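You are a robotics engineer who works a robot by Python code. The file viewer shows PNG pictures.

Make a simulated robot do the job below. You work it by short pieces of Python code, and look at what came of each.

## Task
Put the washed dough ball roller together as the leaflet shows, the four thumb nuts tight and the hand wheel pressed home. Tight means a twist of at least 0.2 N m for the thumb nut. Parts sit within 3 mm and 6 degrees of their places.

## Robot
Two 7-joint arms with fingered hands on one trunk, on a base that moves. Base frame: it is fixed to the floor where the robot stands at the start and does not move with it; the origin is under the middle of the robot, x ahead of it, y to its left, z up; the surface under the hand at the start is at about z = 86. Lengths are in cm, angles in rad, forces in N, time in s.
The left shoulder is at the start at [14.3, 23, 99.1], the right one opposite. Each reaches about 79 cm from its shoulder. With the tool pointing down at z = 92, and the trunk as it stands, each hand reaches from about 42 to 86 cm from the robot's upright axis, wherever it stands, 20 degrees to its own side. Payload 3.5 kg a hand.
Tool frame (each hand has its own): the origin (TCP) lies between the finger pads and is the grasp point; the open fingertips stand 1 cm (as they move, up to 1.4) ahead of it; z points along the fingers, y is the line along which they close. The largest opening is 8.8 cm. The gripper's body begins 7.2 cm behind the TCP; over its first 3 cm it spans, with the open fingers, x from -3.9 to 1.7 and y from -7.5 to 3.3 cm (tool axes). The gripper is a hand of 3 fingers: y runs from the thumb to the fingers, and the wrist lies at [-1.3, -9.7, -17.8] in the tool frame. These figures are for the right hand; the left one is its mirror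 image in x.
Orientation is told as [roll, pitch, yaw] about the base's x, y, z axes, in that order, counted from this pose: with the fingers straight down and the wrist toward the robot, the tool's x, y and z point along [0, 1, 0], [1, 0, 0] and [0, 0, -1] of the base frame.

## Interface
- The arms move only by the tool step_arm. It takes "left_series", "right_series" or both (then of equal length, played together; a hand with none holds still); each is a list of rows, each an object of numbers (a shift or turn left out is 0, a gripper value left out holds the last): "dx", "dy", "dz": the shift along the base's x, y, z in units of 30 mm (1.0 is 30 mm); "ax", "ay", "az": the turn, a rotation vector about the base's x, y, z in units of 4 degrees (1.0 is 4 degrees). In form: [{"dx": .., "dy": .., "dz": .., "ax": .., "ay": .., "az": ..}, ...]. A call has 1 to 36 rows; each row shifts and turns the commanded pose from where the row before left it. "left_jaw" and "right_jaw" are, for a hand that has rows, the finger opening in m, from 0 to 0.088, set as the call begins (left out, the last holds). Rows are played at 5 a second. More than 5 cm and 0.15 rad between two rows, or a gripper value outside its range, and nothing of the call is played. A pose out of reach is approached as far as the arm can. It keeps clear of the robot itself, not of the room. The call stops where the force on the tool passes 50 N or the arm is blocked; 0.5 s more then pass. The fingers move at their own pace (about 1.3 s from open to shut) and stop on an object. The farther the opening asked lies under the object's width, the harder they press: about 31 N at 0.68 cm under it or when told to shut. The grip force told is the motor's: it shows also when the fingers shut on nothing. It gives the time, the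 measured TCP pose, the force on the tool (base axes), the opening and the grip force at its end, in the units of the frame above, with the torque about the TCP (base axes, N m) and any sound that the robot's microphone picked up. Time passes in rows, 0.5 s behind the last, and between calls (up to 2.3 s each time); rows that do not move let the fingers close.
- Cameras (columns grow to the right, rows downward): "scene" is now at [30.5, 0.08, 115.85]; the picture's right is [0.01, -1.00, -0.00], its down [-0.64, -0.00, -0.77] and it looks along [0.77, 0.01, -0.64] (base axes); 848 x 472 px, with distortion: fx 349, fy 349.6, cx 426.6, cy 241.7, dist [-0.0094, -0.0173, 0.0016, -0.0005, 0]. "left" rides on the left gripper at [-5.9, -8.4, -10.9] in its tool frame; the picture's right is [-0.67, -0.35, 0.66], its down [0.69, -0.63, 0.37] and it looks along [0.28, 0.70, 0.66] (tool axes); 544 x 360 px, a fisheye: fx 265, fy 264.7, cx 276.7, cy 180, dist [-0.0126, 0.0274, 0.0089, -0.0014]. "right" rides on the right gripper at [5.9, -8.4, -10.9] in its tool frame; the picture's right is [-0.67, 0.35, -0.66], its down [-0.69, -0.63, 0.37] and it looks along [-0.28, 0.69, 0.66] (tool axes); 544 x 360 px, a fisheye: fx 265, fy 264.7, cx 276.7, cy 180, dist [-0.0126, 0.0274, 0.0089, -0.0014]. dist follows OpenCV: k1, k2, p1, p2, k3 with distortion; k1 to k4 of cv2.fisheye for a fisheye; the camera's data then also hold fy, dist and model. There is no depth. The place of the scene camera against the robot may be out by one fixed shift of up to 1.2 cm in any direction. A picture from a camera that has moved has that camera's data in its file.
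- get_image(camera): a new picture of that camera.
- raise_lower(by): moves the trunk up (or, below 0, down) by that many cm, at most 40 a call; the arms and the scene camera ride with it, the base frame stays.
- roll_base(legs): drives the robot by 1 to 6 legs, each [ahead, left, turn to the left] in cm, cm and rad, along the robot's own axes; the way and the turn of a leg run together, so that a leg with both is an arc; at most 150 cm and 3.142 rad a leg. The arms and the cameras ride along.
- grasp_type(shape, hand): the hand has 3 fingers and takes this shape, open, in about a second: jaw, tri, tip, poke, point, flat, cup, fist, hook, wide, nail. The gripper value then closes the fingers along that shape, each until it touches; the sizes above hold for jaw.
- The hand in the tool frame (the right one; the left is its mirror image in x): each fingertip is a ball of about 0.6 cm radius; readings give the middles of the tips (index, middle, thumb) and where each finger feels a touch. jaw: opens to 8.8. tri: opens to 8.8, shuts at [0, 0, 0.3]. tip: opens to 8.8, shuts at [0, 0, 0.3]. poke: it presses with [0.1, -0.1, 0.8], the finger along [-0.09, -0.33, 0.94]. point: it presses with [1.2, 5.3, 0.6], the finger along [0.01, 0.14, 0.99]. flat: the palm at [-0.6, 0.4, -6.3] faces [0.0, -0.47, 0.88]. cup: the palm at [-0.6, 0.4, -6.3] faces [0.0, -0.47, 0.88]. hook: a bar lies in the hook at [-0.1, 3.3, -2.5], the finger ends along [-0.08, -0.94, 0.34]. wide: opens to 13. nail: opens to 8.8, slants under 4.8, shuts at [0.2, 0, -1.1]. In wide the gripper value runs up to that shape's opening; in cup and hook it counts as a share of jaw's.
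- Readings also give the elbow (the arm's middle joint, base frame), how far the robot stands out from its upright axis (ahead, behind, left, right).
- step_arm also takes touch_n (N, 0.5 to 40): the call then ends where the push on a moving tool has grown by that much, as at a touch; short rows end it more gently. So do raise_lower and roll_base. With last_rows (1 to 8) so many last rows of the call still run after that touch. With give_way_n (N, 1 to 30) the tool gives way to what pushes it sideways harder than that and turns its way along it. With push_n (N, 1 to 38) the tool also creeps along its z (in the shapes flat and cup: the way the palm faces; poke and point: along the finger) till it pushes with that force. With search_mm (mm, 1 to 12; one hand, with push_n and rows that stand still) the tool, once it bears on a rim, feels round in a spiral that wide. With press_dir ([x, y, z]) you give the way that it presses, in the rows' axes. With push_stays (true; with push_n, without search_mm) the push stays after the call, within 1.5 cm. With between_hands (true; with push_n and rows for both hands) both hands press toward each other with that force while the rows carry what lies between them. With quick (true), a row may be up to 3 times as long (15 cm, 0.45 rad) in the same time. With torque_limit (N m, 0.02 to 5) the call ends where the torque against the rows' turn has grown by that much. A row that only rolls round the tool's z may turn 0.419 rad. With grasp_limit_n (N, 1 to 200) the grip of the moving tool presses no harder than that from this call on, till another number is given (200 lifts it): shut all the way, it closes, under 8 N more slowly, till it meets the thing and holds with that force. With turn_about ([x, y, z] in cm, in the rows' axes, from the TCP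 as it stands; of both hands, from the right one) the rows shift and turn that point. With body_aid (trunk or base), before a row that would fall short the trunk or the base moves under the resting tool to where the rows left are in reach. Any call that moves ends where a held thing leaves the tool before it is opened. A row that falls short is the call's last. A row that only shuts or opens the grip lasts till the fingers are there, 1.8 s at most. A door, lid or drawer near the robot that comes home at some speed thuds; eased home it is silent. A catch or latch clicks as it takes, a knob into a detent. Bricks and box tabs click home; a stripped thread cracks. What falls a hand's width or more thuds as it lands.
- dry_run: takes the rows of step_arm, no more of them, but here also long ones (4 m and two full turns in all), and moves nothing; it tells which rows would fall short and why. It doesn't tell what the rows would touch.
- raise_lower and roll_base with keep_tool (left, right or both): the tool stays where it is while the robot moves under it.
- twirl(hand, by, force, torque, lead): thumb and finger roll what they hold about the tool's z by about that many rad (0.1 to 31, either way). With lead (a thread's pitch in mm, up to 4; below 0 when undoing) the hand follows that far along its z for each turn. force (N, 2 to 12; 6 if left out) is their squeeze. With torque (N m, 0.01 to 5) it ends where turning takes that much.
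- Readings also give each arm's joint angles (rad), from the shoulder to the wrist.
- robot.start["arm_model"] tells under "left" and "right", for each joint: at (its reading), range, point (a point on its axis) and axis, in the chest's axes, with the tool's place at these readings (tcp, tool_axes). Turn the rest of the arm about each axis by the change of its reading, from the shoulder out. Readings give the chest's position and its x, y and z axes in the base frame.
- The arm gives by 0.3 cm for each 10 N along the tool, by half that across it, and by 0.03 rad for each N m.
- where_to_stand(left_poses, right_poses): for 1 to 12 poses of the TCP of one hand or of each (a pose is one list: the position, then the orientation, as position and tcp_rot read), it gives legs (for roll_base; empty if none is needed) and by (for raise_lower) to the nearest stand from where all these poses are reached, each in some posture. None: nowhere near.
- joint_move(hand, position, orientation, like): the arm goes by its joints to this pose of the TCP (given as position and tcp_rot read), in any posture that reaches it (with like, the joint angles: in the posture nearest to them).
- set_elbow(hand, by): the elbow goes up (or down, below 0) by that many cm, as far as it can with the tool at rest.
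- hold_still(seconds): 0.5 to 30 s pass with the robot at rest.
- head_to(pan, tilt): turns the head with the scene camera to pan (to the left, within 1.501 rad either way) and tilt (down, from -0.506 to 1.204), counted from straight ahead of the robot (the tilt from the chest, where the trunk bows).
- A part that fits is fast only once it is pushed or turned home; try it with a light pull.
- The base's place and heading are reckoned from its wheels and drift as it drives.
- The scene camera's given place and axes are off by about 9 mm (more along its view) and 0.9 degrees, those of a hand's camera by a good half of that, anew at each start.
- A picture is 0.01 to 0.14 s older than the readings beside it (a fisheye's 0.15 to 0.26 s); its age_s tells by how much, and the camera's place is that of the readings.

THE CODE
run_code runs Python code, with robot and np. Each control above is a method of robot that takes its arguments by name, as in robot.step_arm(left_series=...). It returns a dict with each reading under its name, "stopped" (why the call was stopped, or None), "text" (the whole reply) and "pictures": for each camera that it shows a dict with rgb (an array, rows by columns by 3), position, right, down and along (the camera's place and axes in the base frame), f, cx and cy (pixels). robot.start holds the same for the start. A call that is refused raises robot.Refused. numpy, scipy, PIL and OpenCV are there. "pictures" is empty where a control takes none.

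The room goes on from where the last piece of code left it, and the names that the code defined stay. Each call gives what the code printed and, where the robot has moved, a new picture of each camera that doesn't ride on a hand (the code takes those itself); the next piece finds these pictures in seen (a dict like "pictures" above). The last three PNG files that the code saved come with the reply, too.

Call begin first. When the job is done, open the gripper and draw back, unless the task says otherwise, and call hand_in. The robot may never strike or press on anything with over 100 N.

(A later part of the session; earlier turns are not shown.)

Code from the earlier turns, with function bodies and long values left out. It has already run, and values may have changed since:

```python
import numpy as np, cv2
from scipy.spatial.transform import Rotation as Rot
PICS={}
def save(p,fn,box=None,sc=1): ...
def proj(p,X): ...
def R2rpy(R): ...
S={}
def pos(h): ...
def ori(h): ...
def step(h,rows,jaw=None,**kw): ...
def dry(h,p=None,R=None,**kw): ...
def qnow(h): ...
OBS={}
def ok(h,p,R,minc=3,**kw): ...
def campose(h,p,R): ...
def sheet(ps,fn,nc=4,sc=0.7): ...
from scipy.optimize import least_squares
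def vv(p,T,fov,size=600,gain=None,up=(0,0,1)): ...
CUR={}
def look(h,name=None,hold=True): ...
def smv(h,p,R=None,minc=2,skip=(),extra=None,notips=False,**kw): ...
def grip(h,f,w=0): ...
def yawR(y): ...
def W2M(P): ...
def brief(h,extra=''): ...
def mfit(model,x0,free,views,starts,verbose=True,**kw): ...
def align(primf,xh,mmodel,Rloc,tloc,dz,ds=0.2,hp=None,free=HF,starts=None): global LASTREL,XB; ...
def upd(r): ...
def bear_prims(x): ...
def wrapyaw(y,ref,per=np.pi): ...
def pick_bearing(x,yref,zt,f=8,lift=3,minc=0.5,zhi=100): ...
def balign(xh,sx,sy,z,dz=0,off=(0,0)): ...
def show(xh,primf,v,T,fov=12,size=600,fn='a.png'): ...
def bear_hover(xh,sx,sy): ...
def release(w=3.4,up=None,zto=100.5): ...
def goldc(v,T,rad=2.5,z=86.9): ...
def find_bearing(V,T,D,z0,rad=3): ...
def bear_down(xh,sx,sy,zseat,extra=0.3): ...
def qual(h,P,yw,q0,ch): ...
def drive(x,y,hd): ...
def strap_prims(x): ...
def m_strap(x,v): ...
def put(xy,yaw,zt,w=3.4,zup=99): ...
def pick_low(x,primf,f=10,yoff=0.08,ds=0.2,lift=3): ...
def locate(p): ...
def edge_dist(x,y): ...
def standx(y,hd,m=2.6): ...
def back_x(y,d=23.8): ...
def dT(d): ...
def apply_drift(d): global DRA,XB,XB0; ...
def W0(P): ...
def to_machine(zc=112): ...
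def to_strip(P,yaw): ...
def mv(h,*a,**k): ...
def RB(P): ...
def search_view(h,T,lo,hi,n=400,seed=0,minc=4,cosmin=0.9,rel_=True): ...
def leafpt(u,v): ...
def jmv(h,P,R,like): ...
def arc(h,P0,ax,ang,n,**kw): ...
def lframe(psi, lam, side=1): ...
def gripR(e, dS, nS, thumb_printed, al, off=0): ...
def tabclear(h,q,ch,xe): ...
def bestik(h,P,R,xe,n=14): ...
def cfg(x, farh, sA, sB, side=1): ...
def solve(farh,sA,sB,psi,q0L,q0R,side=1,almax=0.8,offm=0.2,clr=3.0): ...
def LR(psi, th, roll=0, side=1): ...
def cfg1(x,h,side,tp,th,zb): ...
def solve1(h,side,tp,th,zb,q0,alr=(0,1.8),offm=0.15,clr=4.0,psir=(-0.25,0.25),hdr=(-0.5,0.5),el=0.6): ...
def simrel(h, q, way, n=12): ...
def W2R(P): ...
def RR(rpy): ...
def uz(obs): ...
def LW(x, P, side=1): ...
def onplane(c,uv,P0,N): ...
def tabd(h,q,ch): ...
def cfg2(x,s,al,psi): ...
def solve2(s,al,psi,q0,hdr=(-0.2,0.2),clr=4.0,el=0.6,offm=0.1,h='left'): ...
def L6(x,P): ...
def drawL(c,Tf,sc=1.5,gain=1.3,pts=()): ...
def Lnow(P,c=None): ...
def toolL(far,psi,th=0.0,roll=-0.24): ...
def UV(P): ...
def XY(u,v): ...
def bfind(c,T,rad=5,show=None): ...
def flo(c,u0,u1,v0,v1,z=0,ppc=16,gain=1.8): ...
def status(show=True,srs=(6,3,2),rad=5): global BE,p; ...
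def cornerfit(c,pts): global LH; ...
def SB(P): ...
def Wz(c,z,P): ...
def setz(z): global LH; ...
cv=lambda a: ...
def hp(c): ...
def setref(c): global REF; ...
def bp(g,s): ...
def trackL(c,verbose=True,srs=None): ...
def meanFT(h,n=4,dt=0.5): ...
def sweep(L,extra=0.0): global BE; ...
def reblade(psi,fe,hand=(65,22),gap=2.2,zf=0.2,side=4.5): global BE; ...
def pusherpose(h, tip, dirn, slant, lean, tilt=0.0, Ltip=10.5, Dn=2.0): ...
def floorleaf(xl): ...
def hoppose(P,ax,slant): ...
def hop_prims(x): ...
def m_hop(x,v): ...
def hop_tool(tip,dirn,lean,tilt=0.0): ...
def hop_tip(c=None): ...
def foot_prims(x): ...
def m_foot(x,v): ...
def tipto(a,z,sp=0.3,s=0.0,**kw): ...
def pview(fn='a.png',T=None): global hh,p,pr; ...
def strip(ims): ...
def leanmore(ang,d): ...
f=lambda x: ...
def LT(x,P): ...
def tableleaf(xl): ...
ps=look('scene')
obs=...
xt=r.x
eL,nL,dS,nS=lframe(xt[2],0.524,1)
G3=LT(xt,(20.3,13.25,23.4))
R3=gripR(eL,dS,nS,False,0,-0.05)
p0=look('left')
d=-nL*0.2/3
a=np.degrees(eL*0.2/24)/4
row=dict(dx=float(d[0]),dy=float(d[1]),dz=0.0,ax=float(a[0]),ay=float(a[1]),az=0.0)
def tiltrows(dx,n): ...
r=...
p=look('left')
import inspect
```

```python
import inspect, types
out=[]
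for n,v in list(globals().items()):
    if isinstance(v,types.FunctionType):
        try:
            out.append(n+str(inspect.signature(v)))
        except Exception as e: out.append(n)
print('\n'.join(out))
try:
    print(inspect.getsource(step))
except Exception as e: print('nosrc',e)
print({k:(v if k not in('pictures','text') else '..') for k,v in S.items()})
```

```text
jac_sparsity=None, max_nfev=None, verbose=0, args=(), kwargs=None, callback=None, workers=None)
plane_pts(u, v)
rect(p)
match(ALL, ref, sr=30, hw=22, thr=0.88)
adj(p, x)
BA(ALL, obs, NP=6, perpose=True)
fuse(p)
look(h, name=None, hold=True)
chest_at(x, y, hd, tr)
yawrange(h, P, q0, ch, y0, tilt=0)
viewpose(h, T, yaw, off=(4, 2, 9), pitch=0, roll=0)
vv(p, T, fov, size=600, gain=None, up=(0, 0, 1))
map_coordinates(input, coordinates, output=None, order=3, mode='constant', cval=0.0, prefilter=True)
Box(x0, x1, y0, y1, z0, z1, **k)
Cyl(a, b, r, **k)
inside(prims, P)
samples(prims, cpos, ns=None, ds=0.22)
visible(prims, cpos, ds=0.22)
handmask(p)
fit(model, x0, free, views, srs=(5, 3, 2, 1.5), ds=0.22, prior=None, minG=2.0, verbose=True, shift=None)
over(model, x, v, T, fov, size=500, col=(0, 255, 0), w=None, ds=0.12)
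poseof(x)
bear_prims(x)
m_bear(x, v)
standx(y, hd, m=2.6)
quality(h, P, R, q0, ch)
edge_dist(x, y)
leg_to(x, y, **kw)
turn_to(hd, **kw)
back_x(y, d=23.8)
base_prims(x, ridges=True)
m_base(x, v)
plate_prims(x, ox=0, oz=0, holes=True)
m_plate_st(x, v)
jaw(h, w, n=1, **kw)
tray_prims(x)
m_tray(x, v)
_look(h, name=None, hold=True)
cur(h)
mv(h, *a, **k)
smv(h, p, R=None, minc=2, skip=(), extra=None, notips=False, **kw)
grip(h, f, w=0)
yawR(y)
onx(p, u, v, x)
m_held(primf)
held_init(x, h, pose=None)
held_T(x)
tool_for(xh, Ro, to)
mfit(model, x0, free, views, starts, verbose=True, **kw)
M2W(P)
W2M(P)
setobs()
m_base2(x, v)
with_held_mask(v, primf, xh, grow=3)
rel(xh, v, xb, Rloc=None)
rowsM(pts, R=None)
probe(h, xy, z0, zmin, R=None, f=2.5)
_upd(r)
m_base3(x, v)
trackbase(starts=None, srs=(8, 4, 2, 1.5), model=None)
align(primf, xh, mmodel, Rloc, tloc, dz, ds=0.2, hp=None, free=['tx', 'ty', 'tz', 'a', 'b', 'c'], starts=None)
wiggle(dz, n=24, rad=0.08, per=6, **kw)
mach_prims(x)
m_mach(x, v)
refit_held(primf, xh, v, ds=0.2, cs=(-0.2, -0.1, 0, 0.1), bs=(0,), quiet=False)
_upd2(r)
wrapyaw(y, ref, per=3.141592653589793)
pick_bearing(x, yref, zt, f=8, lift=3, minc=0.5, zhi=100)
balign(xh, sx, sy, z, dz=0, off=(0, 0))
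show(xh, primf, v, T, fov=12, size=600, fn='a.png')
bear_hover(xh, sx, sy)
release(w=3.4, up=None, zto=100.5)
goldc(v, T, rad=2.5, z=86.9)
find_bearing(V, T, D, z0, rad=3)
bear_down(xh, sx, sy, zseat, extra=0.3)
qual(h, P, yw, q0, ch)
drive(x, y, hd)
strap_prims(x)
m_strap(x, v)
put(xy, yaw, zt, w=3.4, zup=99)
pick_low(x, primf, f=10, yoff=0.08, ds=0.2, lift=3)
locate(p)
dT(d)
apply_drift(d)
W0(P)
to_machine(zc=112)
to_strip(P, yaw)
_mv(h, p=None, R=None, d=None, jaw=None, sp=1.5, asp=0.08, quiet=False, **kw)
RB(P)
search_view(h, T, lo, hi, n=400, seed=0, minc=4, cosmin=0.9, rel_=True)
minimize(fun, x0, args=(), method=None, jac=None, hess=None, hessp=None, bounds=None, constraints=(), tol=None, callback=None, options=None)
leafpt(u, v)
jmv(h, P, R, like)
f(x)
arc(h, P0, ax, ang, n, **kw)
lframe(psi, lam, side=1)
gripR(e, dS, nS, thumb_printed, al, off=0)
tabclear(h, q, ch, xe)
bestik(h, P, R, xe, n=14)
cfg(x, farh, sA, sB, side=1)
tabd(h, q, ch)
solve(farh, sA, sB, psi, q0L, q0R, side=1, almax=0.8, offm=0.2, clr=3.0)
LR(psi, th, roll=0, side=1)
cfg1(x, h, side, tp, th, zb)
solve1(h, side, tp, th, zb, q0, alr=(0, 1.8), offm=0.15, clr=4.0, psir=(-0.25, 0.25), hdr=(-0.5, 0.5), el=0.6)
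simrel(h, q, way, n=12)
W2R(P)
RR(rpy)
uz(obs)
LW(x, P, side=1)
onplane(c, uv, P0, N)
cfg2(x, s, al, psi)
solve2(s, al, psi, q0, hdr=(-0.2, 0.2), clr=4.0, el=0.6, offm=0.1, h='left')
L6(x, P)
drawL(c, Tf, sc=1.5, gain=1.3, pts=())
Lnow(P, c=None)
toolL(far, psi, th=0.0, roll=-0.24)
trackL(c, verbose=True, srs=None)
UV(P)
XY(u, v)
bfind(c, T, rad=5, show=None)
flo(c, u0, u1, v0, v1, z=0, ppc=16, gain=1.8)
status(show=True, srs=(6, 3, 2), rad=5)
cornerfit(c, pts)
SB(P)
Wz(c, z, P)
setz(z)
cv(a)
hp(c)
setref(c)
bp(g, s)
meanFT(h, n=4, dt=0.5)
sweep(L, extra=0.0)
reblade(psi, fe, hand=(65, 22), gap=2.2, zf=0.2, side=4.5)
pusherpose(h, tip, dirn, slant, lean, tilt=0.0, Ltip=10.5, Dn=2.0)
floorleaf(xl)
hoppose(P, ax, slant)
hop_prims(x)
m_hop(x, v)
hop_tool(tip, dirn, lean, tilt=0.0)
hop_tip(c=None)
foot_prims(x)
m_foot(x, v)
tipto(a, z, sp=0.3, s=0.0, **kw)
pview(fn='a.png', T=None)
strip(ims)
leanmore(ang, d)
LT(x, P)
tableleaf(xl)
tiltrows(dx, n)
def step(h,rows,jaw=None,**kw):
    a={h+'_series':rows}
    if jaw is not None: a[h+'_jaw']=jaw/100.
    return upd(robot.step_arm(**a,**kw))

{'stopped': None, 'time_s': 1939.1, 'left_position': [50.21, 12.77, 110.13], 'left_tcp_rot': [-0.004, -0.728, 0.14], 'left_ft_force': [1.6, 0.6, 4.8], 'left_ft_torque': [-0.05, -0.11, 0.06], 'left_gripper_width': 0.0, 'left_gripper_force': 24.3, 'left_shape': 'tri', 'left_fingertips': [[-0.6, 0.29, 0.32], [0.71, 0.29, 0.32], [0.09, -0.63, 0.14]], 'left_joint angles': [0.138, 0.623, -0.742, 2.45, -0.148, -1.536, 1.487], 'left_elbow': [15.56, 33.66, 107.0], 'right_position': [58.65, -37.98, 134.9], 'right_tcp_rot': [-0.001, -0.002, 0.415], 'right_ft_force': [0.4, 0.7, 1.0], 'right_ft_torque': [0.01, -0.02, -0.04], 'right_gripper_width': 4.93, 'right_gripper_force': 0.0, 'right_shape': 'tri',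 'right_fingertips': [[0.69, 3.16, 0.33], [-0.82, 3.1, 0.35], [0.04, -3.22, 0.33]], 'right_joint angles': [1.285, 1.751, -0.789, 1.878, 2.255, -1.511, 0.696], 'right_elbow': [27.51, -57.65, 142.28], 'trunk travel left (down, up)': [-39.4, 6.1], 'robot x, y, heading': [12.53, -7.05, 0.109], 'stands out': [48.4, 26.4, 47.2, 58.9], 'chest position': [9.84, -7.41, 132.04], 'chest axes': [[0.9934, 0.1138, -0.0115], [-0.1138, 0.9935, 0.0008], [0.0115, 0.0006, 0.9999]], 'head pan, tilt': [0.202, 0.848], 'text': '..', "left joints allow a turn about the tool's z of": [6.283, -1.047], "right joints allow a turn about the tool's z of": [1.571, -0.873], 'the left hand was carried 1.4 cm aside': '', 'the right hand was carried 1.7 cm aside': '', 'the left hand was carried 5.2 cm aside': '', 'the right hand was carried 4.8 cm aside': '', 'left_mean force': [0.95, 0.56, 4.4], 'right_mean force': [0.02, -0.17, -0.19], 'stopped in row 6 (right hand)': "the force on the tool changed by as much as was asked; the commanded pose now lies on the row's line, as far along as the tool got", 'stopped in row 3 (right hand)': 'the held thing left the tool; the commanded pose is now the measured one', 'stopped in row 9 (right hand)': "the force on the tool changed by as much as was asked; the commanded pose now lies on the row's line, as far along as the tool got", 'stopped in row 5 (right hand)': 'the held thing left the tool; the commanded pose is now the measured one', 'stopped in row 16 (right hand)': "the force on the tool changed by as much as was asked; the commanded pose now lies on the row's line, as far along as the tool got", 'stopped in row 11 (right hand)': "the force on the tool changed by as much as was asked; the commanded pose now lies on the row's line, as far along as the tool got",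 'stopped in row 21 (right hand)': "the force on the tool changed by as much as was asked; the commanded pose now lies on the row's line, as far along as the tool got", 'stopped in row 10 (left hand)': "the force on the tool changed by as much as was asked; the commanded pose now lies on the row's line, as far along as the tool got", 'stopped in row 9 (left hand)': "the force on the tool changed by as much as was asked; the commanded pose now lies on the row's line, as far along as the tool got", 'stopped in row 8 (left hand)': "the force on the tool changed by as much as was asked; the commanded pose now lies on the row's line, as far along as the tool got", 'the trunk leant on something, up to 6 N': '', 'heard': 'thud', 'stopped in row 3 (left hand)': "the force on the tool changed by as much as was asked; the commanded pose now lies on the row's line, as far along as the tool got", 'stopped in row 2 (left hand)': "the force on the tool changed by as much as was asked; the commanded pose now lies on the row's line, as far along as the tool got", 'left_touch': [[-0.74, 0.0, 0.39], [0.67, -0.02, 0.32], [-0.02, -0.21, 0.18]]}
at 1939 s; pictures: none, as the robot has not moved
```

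```python
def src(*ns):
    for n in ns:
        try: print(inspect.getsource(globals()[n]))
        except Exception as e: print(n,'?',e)
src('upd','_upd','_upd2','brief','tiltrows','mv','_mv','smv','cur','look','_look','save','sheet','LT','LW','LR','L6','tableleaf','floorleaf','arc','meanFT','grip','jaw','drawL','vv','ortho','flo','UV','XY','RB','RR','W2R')
```

```text
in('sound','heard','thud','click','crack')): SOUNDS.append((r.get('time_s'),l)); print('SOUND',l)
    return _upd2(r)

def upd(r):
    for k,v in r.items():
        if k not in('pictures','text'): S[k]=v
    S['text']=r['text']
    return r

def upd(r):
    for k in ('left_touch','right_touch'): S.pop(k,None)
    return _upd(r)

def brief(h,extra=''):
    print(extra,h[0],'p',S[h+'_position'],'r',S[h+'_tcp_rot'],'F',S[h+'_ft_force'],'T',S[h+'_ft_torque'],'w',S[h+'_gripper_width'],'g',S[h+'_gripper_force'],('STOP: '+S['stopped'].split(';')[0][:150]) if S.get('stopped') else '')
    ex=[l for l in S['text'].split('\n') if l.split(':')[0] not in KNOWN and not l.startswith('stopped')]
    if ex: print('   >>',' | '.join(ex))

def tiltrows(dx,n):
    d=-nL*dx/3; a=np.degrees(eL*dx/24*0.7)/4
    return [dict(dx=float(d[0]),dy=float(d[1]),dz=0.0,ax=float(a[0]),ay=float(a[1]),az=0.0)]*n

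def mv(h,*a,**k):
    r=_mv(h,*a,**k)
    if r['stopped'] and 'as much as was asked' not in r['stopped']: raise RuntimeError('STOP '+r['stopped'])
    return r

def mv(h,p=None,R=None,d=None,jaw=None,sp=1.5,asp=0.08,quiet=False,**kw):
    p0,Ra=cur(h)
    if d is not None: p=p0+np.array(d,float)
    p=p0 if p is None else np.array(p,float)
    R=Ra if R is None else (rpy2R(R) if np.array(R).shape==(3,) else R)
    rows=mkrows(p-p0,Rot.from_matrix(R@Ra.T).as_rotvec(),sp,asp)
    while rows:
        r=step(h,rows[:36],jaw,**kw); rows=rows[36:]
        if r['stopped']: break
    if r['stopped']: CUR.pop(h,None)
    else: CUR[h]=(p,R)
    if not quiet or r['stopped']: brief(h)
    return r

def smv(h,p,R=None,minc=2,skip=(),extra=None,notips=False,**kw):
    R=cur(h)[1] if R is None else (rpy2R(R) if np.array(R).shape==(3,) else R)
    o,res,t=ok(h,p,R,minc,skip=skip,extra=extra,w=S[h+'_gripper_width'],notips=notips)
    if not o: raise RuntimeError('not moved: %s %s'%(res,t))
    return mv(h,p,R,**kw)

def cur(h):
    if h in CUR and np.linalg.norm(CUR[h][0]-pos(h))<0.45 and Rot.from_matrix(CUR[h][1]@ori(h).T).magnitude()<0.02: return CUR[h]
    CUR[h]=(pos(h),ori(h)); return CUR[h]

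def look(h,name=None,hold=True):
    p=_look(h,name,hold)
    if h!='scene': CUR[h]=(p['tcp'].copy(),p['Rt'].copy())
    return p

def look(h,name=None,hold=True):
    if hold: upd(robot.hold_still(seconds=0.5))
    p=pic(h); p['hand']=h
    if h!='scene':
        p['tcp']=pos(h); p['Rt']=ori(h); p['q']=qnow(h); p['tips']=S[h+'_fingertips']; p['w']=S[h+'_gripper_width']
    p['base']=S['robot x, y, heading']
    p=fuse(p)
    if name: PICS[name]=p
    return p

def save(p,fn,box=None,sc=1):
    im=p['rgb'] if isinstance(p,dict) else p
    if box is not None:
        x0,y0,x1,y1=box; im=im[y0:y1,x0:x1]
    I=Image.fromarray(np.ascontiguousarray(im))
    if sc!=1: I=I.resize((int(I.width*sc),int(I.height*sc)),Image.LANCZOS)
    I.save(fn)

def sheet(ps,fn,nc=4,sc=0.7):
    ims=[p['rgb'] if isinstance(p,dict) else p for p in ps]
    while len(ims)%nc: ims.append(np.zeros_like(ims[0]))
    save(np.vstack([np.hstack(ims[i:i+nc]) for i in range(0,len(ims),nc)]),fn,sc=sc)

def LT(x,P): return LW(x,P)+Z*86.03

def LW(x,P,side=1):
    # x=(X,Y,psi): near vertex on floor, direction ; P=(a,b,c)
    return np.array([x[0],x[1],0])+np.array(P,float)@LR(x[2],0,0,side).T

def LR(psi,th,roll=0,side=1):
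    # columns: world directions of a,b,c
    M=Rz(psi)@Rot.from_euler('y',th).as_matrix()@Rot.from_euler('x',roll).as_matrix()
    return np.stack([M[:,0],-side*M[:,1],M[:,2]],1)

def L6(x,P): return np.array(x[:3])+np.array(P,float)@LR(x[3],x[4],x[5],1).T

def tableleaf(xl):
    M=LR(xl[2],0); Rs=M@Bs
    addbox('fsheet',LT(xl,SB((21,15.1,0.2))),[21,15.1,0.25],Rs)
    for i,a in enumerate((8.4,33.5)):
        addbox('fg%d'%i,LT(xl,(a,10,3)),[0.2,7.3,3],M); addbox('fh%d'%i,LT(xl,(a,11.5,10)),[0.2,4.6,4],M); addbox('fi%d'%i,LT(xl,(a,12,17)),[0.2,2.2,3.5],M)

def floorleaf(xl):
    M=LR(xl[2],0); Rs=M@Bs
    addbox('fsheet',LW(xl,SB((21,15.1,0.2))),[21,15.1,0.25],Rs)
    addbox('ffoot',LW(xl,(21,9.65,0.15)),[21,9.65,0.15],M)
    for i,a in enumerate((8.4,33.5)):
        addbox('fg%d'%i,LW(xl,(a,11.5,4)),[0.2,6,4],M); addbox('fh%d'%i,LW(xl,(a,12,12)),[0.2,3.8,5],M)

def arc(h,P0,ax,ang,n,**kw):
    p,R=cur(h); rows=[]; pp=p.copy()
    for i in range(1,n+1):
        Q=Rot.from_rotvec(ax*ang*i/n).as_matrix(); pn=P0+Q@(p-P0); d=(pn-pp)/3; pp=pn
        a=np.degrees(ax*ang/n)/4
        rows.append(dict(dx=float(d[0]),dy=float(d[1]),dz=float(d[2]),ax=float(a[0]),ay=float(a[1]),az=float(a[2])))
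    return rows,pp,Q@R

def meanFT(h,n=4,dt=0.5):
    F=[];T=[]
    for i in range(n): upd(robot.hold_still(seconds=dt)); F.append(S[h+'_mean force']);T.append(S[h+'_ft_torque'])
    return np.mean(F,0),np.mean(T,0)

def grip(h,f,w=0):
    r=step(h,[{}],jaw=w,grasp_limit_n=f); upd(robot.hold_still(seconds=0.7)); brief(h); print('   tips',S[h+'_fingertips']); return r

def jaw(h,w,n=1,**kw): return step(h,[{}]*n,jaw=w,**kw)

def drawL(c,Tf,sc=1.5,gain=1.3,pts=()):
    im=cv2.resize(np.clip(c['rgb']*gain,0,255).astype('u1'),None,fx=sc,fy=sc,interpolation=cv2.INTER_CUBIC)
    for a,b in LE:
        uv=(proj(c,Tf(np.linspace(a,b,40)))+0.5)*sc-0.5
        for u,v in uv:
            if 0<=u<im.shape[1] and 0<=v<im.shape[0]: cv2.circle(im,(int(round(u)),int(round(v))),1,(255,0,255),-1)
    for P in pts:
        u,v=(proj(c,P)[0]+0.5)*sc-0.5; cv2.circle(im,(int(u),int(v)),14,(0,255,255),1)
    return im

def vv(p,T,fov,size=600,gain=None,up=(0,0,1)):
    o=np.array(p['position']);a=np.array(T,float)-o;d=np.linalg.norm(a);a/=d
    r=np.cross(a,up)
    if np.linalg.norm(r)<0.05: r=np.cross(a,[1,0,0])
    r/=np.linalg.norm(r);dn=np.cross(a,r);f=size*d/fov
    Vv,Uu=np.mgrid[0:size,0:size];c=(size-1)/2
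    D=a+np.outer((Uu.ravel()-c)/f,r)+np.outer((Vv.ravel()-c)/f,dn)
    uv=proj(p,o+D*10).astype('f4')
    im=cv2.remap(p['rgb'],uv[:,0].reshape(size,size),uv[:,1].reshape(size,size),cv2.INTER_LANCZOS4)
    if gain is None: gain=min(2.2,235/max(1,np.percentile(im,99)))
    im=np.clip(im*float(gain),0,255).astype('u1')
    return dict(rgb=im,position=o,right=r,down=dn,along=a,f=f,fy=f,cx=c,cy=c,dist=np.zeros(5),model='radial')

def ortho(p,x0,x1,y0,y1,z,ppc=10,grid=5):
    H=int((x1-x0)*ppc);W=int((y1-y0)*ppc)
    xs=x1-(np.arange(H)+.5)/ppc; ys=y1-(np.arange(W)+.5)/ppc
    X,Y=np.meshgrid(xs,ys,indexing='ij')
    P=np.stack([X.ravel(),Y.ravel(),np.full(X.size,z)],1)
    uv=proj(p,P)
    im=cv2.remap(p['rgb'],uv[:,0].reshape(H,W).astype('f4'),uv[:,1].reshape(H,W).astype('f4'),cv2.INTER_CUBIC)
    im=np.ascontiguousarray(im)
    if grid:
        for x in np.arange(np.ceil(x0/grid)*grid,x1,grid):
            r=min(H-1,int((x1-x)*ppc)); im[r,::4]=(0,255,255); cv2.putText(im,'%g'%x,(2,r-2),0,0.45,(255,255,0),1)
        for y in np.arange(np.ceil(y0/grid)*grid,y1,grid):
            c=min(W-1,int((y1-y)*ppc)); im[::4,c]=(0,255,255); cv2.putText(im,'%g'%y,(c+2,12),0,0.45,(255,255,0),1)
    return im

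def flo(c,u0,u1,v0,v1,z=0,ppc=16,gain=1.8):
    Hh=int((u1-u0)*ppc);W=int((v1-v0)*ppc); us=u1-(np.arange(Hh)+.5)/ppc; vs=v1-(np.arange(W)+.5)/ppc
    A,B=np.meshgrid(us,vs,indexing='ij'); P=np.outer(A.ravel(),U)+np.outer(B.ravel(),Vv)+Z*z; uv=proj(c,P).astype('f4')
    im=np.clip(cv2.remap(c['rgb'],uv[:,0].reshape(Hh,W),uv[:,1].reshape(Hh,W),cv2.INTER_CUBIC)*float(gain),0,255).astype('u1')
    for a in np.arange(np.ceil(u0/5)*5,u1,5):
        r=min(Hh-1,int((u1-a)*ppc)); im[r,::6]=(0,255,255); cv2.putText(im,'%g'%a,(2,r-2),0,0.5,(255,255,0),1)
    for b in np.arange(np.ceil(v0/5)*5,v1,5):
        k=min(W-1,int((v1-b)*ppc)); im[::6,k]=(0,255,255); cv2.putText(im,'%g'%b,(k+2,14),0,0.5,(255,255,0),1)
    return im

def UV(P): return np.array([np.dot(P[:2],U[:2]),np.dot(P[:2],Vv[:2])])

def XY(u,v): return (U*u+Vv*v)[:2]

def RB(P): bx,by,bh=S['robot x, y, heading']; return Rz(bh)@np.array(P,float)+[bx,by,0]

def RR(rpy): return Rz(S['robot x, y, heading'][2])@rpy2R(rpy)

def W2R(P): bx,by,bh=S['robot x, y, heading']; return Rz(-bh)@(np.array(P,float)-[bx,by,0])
at 1939 s; pictures: none, as the robot has not moved
```

```python
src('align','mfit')
c=look('scene'); save(c,'a.png',sc=1.5)
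v=look('left'); save(v,'b.png',sc=1.5)
v2=look('right'); save(v2,'c.png',sc=1.5)
print(nL,eL)
```

```text
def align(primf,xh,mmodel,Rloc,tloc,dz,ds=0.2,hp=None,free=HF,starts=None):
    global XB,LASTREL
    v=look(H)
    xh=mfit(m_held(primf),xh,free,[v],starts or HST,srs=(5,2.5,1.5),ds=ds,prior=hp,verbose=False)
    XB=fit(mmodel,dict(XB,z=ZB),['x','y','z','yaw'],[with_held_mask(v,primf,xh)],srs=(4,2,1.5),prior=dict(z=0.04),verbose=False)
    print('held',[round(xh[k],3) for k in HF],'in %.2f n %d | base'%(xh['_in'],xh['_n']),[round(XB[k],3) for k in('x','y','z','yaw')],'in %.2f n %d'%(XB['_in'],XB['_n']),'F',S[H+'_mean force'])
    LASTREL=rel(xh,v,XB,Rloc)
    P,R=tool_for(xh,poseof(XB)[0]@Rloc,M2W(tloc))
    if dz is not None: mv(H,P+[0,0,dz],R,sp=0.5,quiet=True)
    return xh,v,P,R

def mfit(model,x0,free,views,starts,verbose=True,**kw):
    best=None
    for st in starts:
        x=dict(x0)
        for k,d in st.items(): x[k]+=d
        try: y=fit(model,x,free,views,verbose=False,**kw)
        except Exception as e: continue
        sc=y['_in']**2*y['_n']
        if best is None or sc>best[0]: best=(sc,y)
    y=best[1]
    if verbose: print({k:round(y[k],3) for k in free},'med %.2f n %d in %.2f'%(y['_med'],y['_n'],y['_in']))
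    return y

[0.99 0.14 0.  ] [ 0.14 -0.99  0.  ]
at 1941 s; pictures: scene, a.png, b.png, c.png
```

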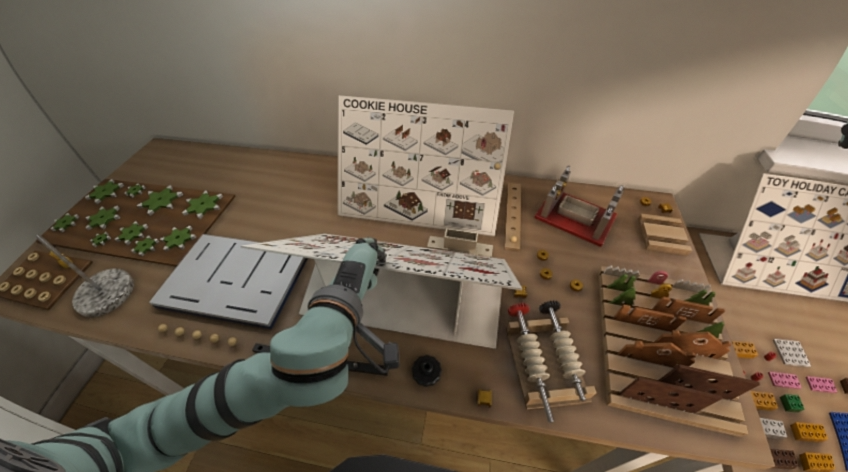

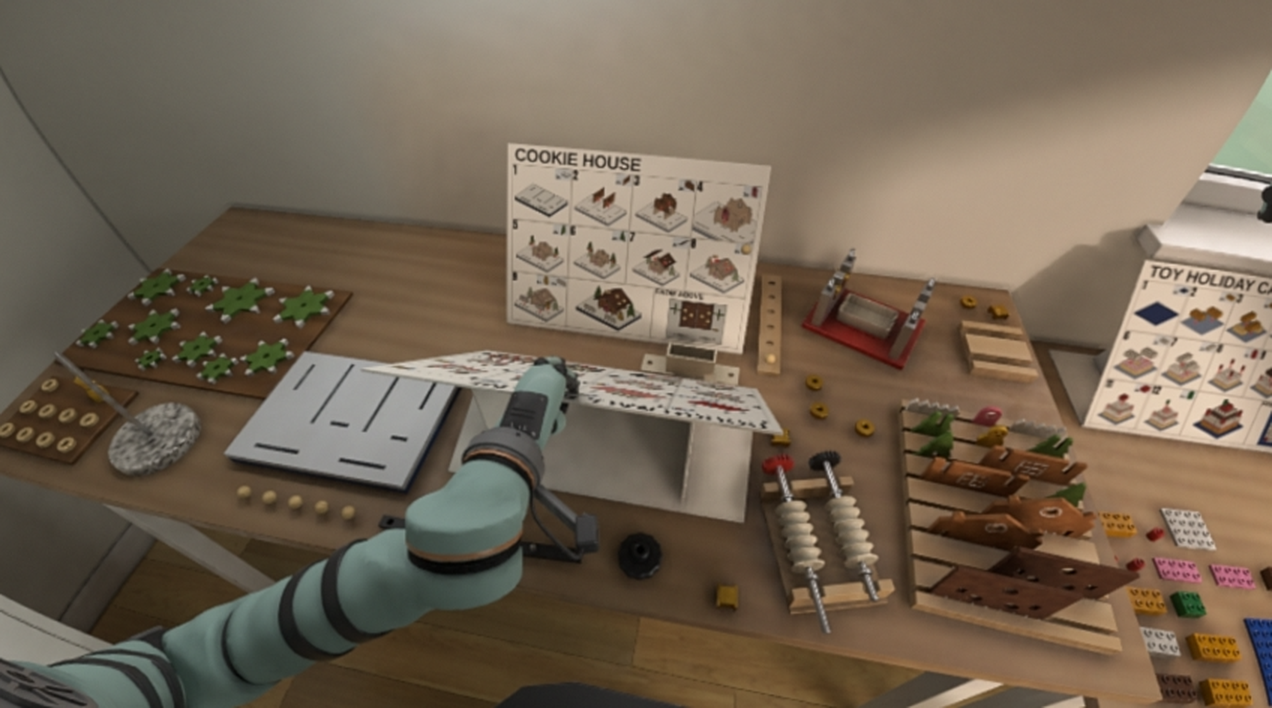

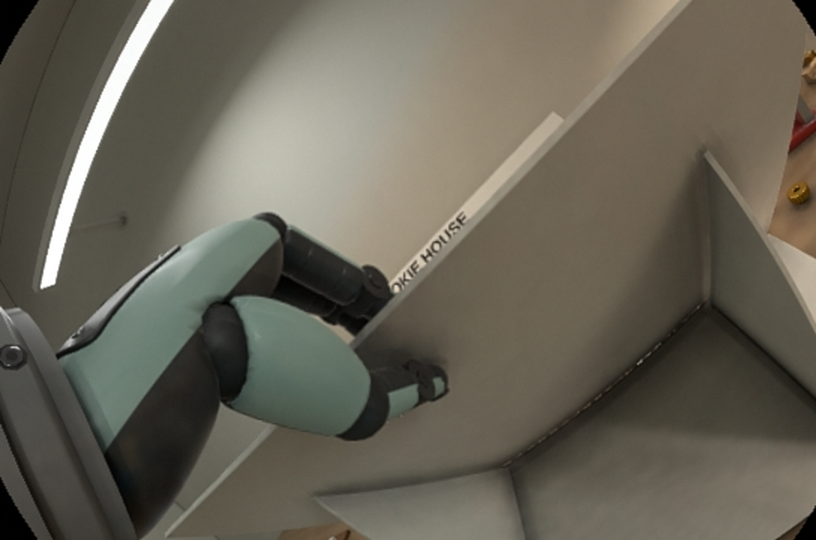

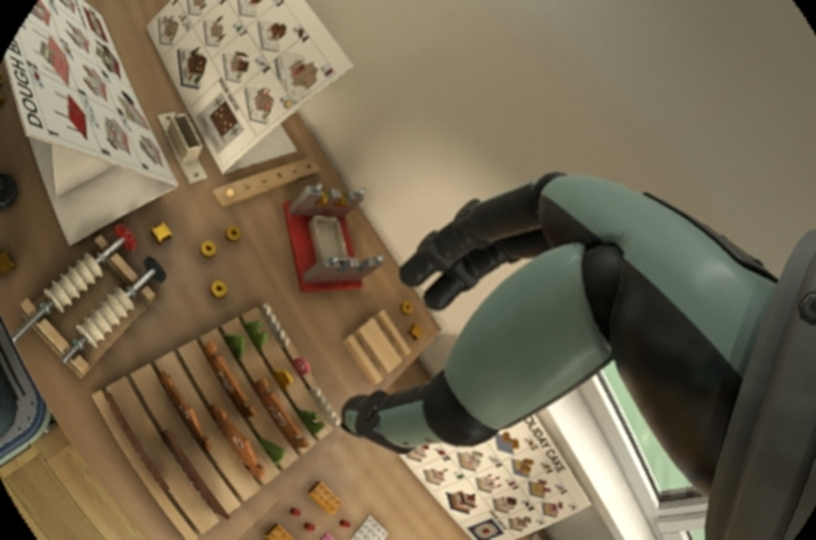

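```python
T=np.r_[XY(49,20),87]
print(T)
print(OBS['table'],OBS['rollers'])
res=search_view('right',T,[22,-32,102],[40,-14,118],n=200,minc=5)
print(res, R2rpy(res[1]) if res else None)
if res: print(campose('right',res[0],res[1]))
```

```text
[46.34 25.57 87.  ]
(array([73.67, 29.34, 83.8 ]), array([36. , 80.5,  2. ]), array([[ 0.99, -0.12,  0.  ],
       [ 0.12,  0.99,  0.  ],
       [ 0.  ,  0.  ,  1.  ]])) (array([ 55.16, -16.86,  89.  ]), array([11.5,  7. ,  3.5]), array([[ 0.9 , -0.44,  0.  ],
       [ 0.44,  0.9 ,  0.  ],
       [ 0.  ,  0.  ,  1.  ]]))
(array([ 52.71, -23.14, 108.48]), array([[-0.59,  0.55, -0.59],
       [ 0.55,  0.81,  0.21],
       [ 0.59, -0.2 , -0.78]])) [0.65 0.2  0.98]
(array([ 51.02, -28.98, 122.16]), array([ 0.16,  0.54, -0.82]))
at 1941 s; pictures: scene
```

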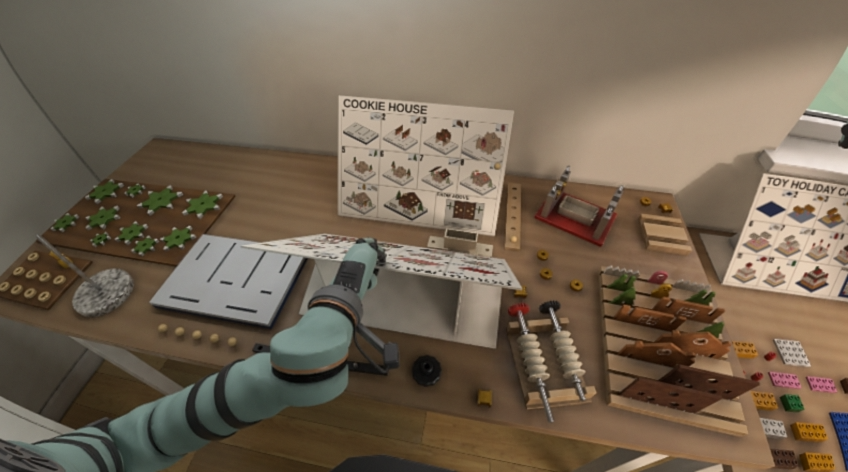

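```python
P,R=res
P=P+[-5,0,0]
print(ok('right',P,R,4))
smv('right',P,R,minc=4,sp=2.5)
v=look('right'); save(v,'a.png',sc=1.5); save(vv(v,T,30,700),'b.png')
brief('left')
```

```text
(True, ((13.0, 'fsheet', 'finger'), np.float64(0.0), np.float64(0.47)), 'every row is in reach')
 r p [47.61, -23.01, 108.43] r [0.646, 0.202, 0.978] F [-1.0, 0.5, -0.5] T [0.02, -0.02, -0.01] w 4.93 g 0.1 
 l p [50.23, 12.79, 110.12] r [-0.001, -0.725, 0.141] F [0.6, 0.4, 5.4] T [-0.04, -0.05, 0.02] w 0.0 g 23.9
at 1944 s; pictures: scene, a.png, b.png
```

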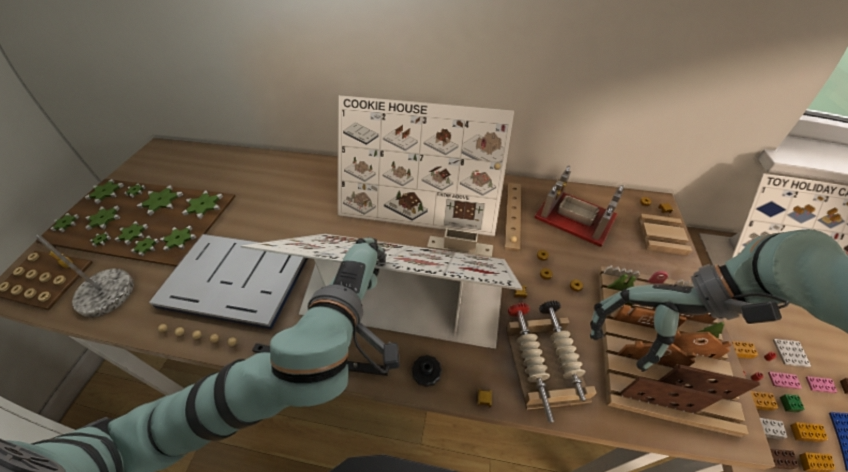

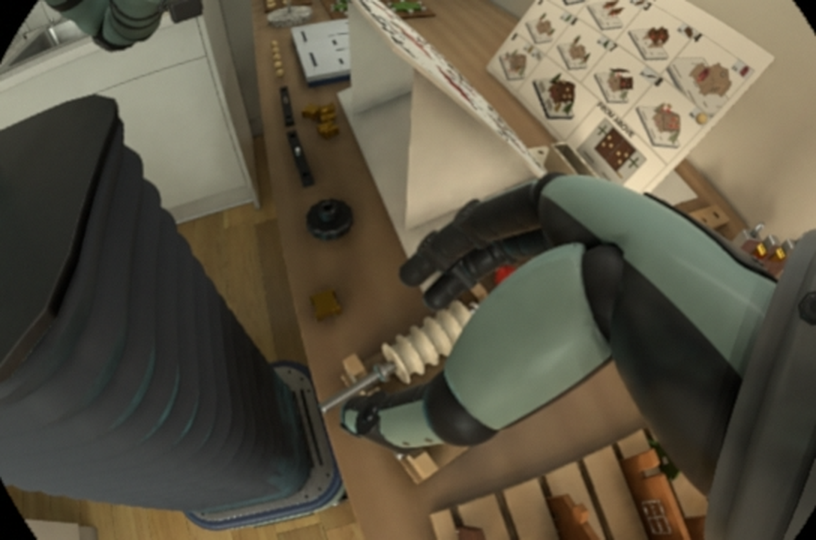

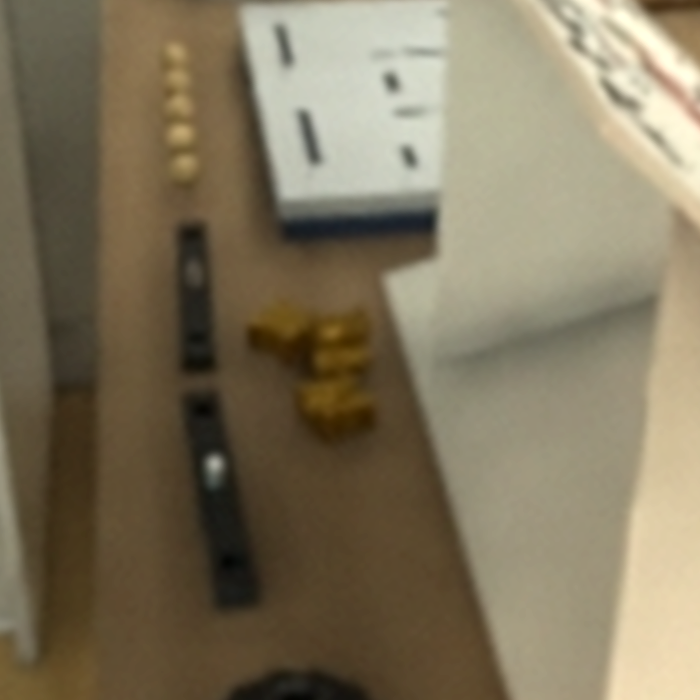

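```python
r=step('left',tiltrows(-0.35,14),push_n=3.5,press_dir=[0,0,-1]); CUR.pop('left',None); brief('left')
r=step('left',tiltrows(-0.2,9)+[{}]*3,push_n=2.5,press_dir=[0,0,-1]); CUR.pop('left',None); brief('left'); print(S.get('left_mean force'),S.get('left_touch'))
v=look('right'); save(v,'a.png',sc=1.5)
```

```text
l p [54.99, 13.54, 109.51] r [-0.001, -0.585, 0.139] F [-0.1, 0.4, -1.9] T [-0.02, 0.0, 0.01] w 0.0 g 24.0 
 l p [56.72, 13.88, 109.35] r [-0.001, -0.533, 0.138] F [-0.2, -0.4, 3.0] T [-0.04, -0.01, -0.02] w 0.0 g 24.4 
[-1.56, -0.32, 1.9] [[-0.56, 0.04, 0.29], [0.86, 0.01, 0.31], [0.09, -0.28, 0.23]]
at 1951 s; pictures: scene, a.png
```

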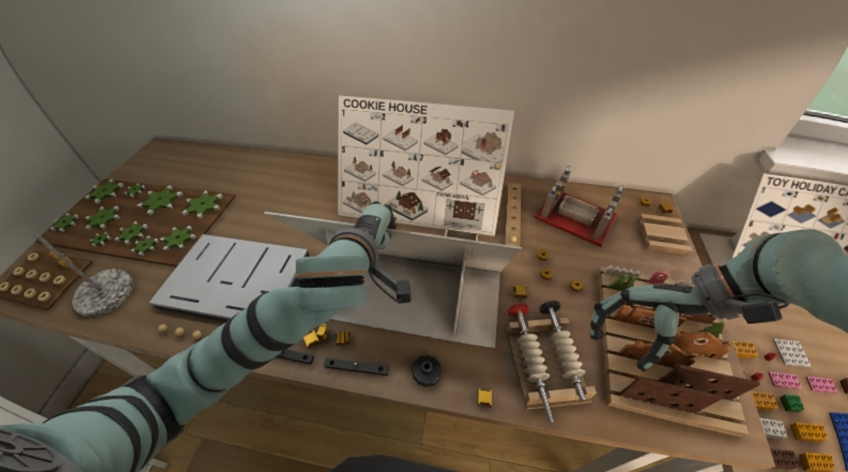

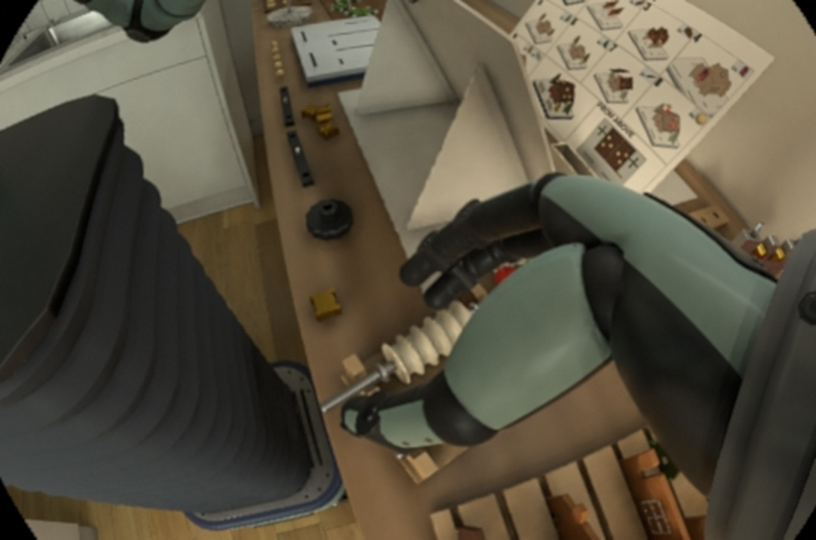

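```python
import time
upd(robot.head_to(pan=0.6,tilt=0.75))
c=look('scene')
im=flo(c,30,115,-30,115,z=86.03,ppc=8,gain=1.4); save(im,'a.png')
for k in ('leaf2','wall','pole','white','rack','stand','cab'): print(k,UV(OBS[k][0]),OBS[k][0][2],OBS[k][1])
```

```text
leaf2 [90.17  9.34] 99.1 [20.88 15.38  0.3 ]
wall [118.8  -22.15] 120.0 [ 10. 200. 100.]
pole [46.79 72.82] 96.34528962750372 [ 1.    1.   10.35]
white [57.53 44.71] 86.7 [10.5 14.   1. ]
rack [ 55.81 -47.12] 91.0 [10.5 12.3  5.2]
stand [ 90.75 -54.26] 87.2 [5.3 4.7 1.2]
cab [-40. 125.] 45.0 [62. 31. 45.]
at 1953 s; pictures: scene, a.png
```

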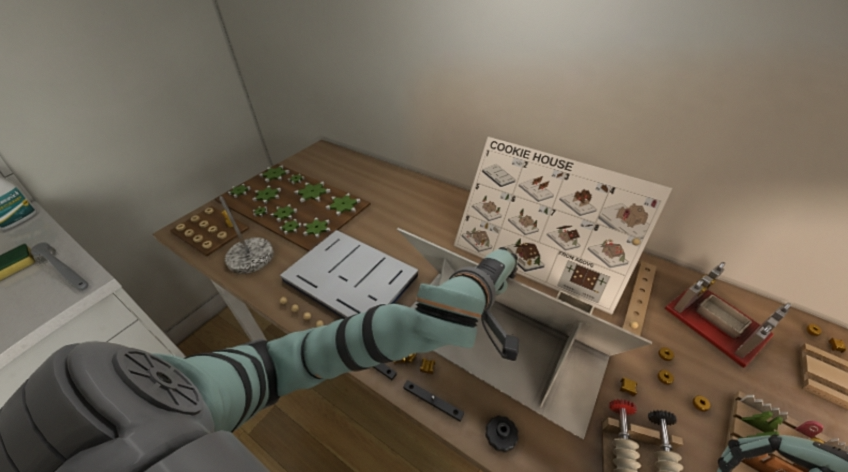

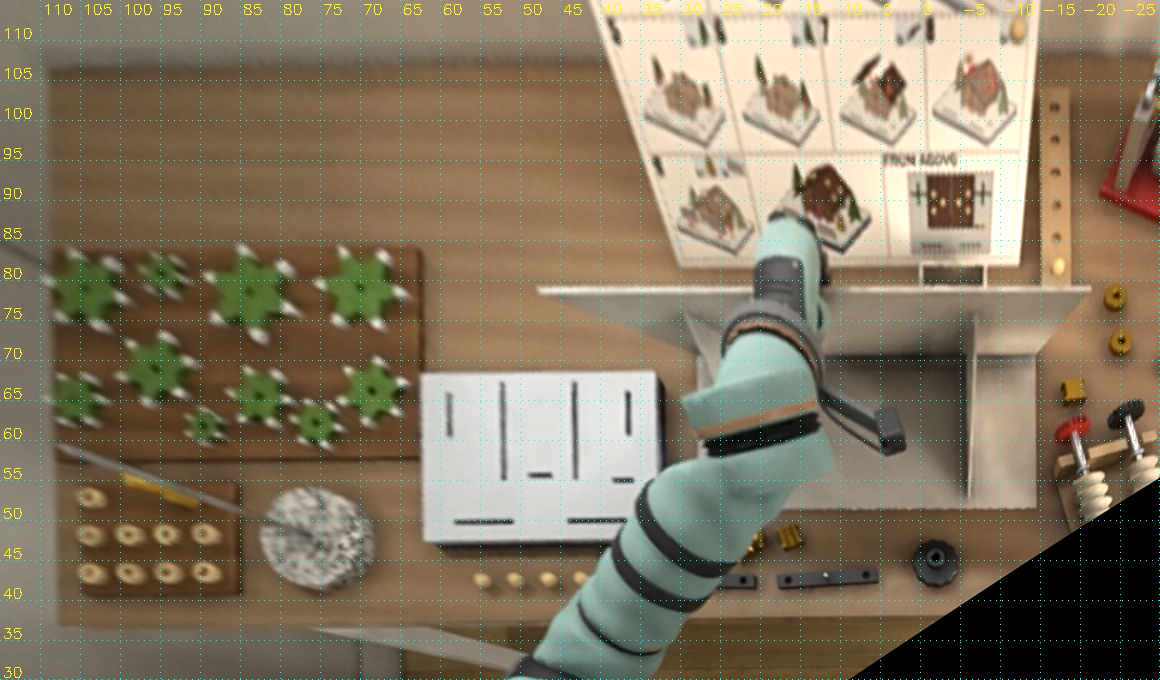

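```python
mv('right',RB([42,-36,128]),RR([0,0,0.3]),sp=3,quiet=True)
upd(robot.head_to(pan=1.5,tilt=0.5))
c=look('scene'); save(c,'a.png',sc=1.4)
upd(robot.head_to(pan=-1.5,tilt=0.5))
c2=look('scene'); save(c2,'b.png',sc=1.4)
upd(robot.head_to(pan=0.2,tilt=0.85))
print(list(PICS.keys()))
```

```text
['s0', 'sR', 'sL', 'sD', 'h0', 'hR', 'hL', 'l1', 'r1', 'hD', 'body1', 'body2', 'h2', 'bl1', 'h3', 'col', 'sw', 'floor1', 'k1', 'k2', 'k3', 'floor2']
at 1963 s; pictures: scene, a.png, b.png
```

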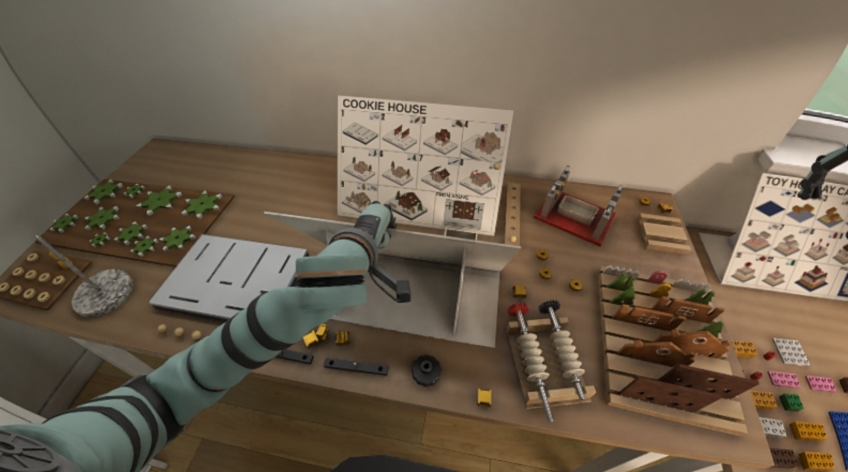

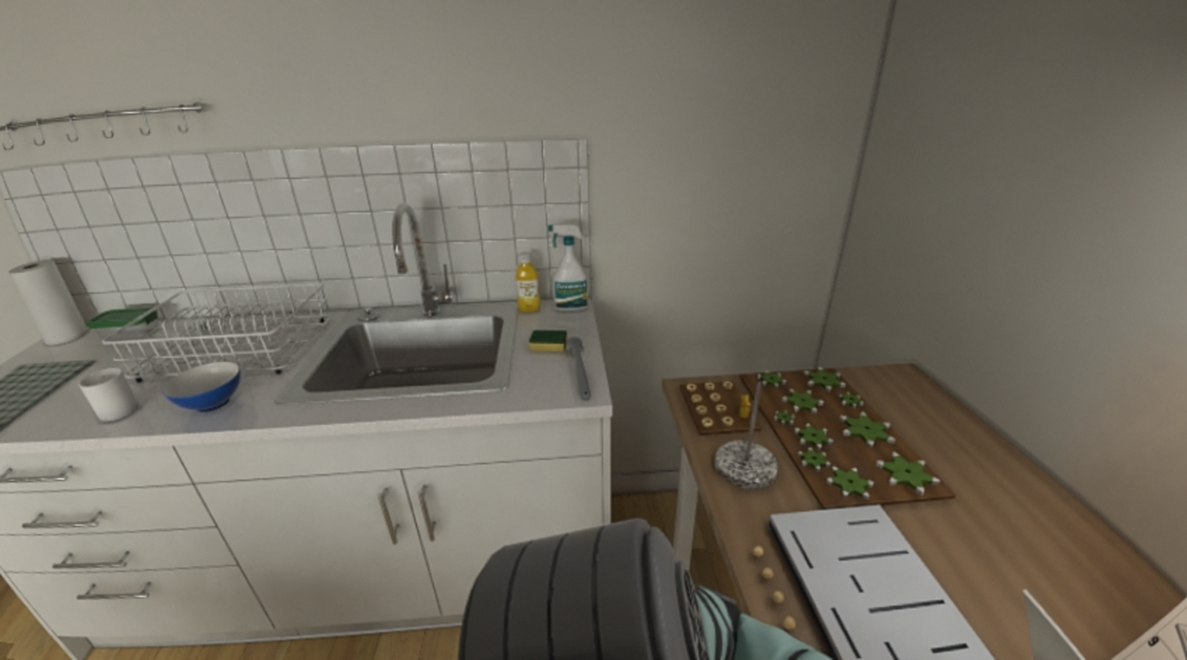

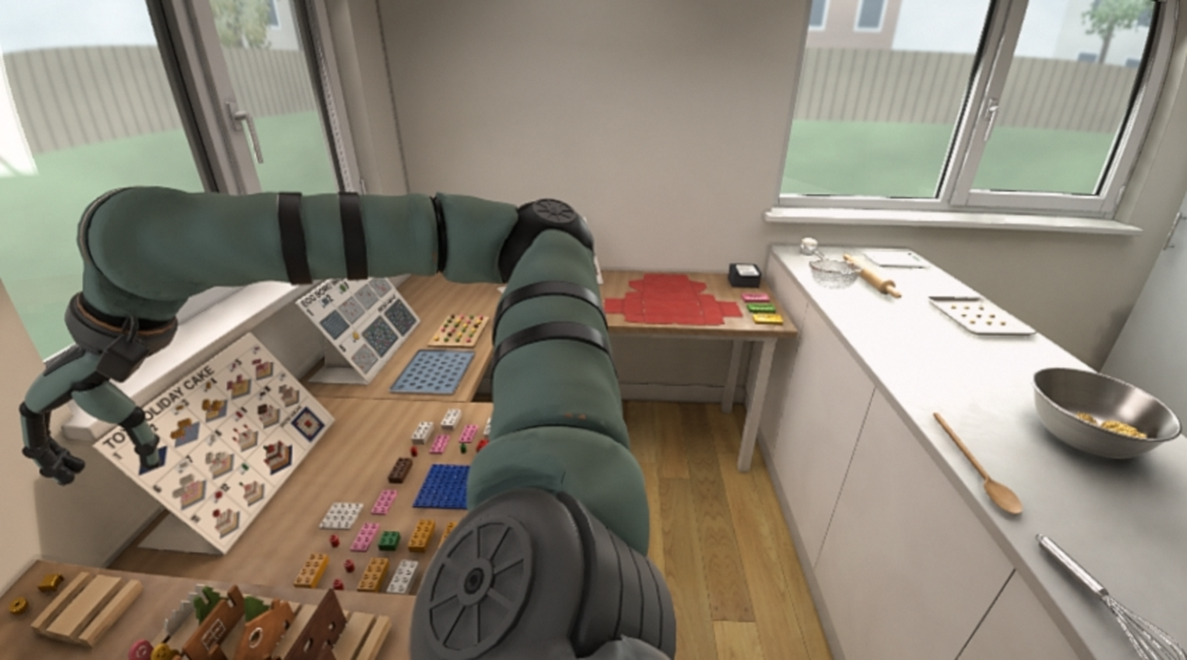

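```python
for k in ('k1','k2','k3','floor2','floor1','sw'): print(k,PICS[k]['position'],PICS[k]['along'],PICS[k]['rgb'].shape)
sheet([cv2.resize(PICS[k]['rgb'],(848,472)) for k in ('k1','k2','k3','floor2')],'a.png',2,0.85)
save(flo(c2,-140,0,-220,-10,z=90,ppc=5,gain=1.0),'b.png')
```

```text
k1 [-13.91 -11.58 153.11] [-0.23 -0.69 -0.69] (472, 848, 3)
k2 [-19.95  -5.92 155.59] [-0.83 -0.29 -0.48] (472, 848, 3)
k3 [-11.3  -13.13 155.53] [-0.02 -0.88 -0.48] (472, 848, 3)
floor2 [ -2.9   -2.32 151.02] [ 0.52  0.11 -0.85] (472, 848, 3)
floor1 [  2.01 -13.   128.73] [ 0.31 -0.22 -0.92] (472, 848, 3)
sw [ 36.07 -20.93 133.08] [ 0.78  0.03 -0.62] (472, 848, 3)
at 1963 s; pictures: a.png, b.png
```

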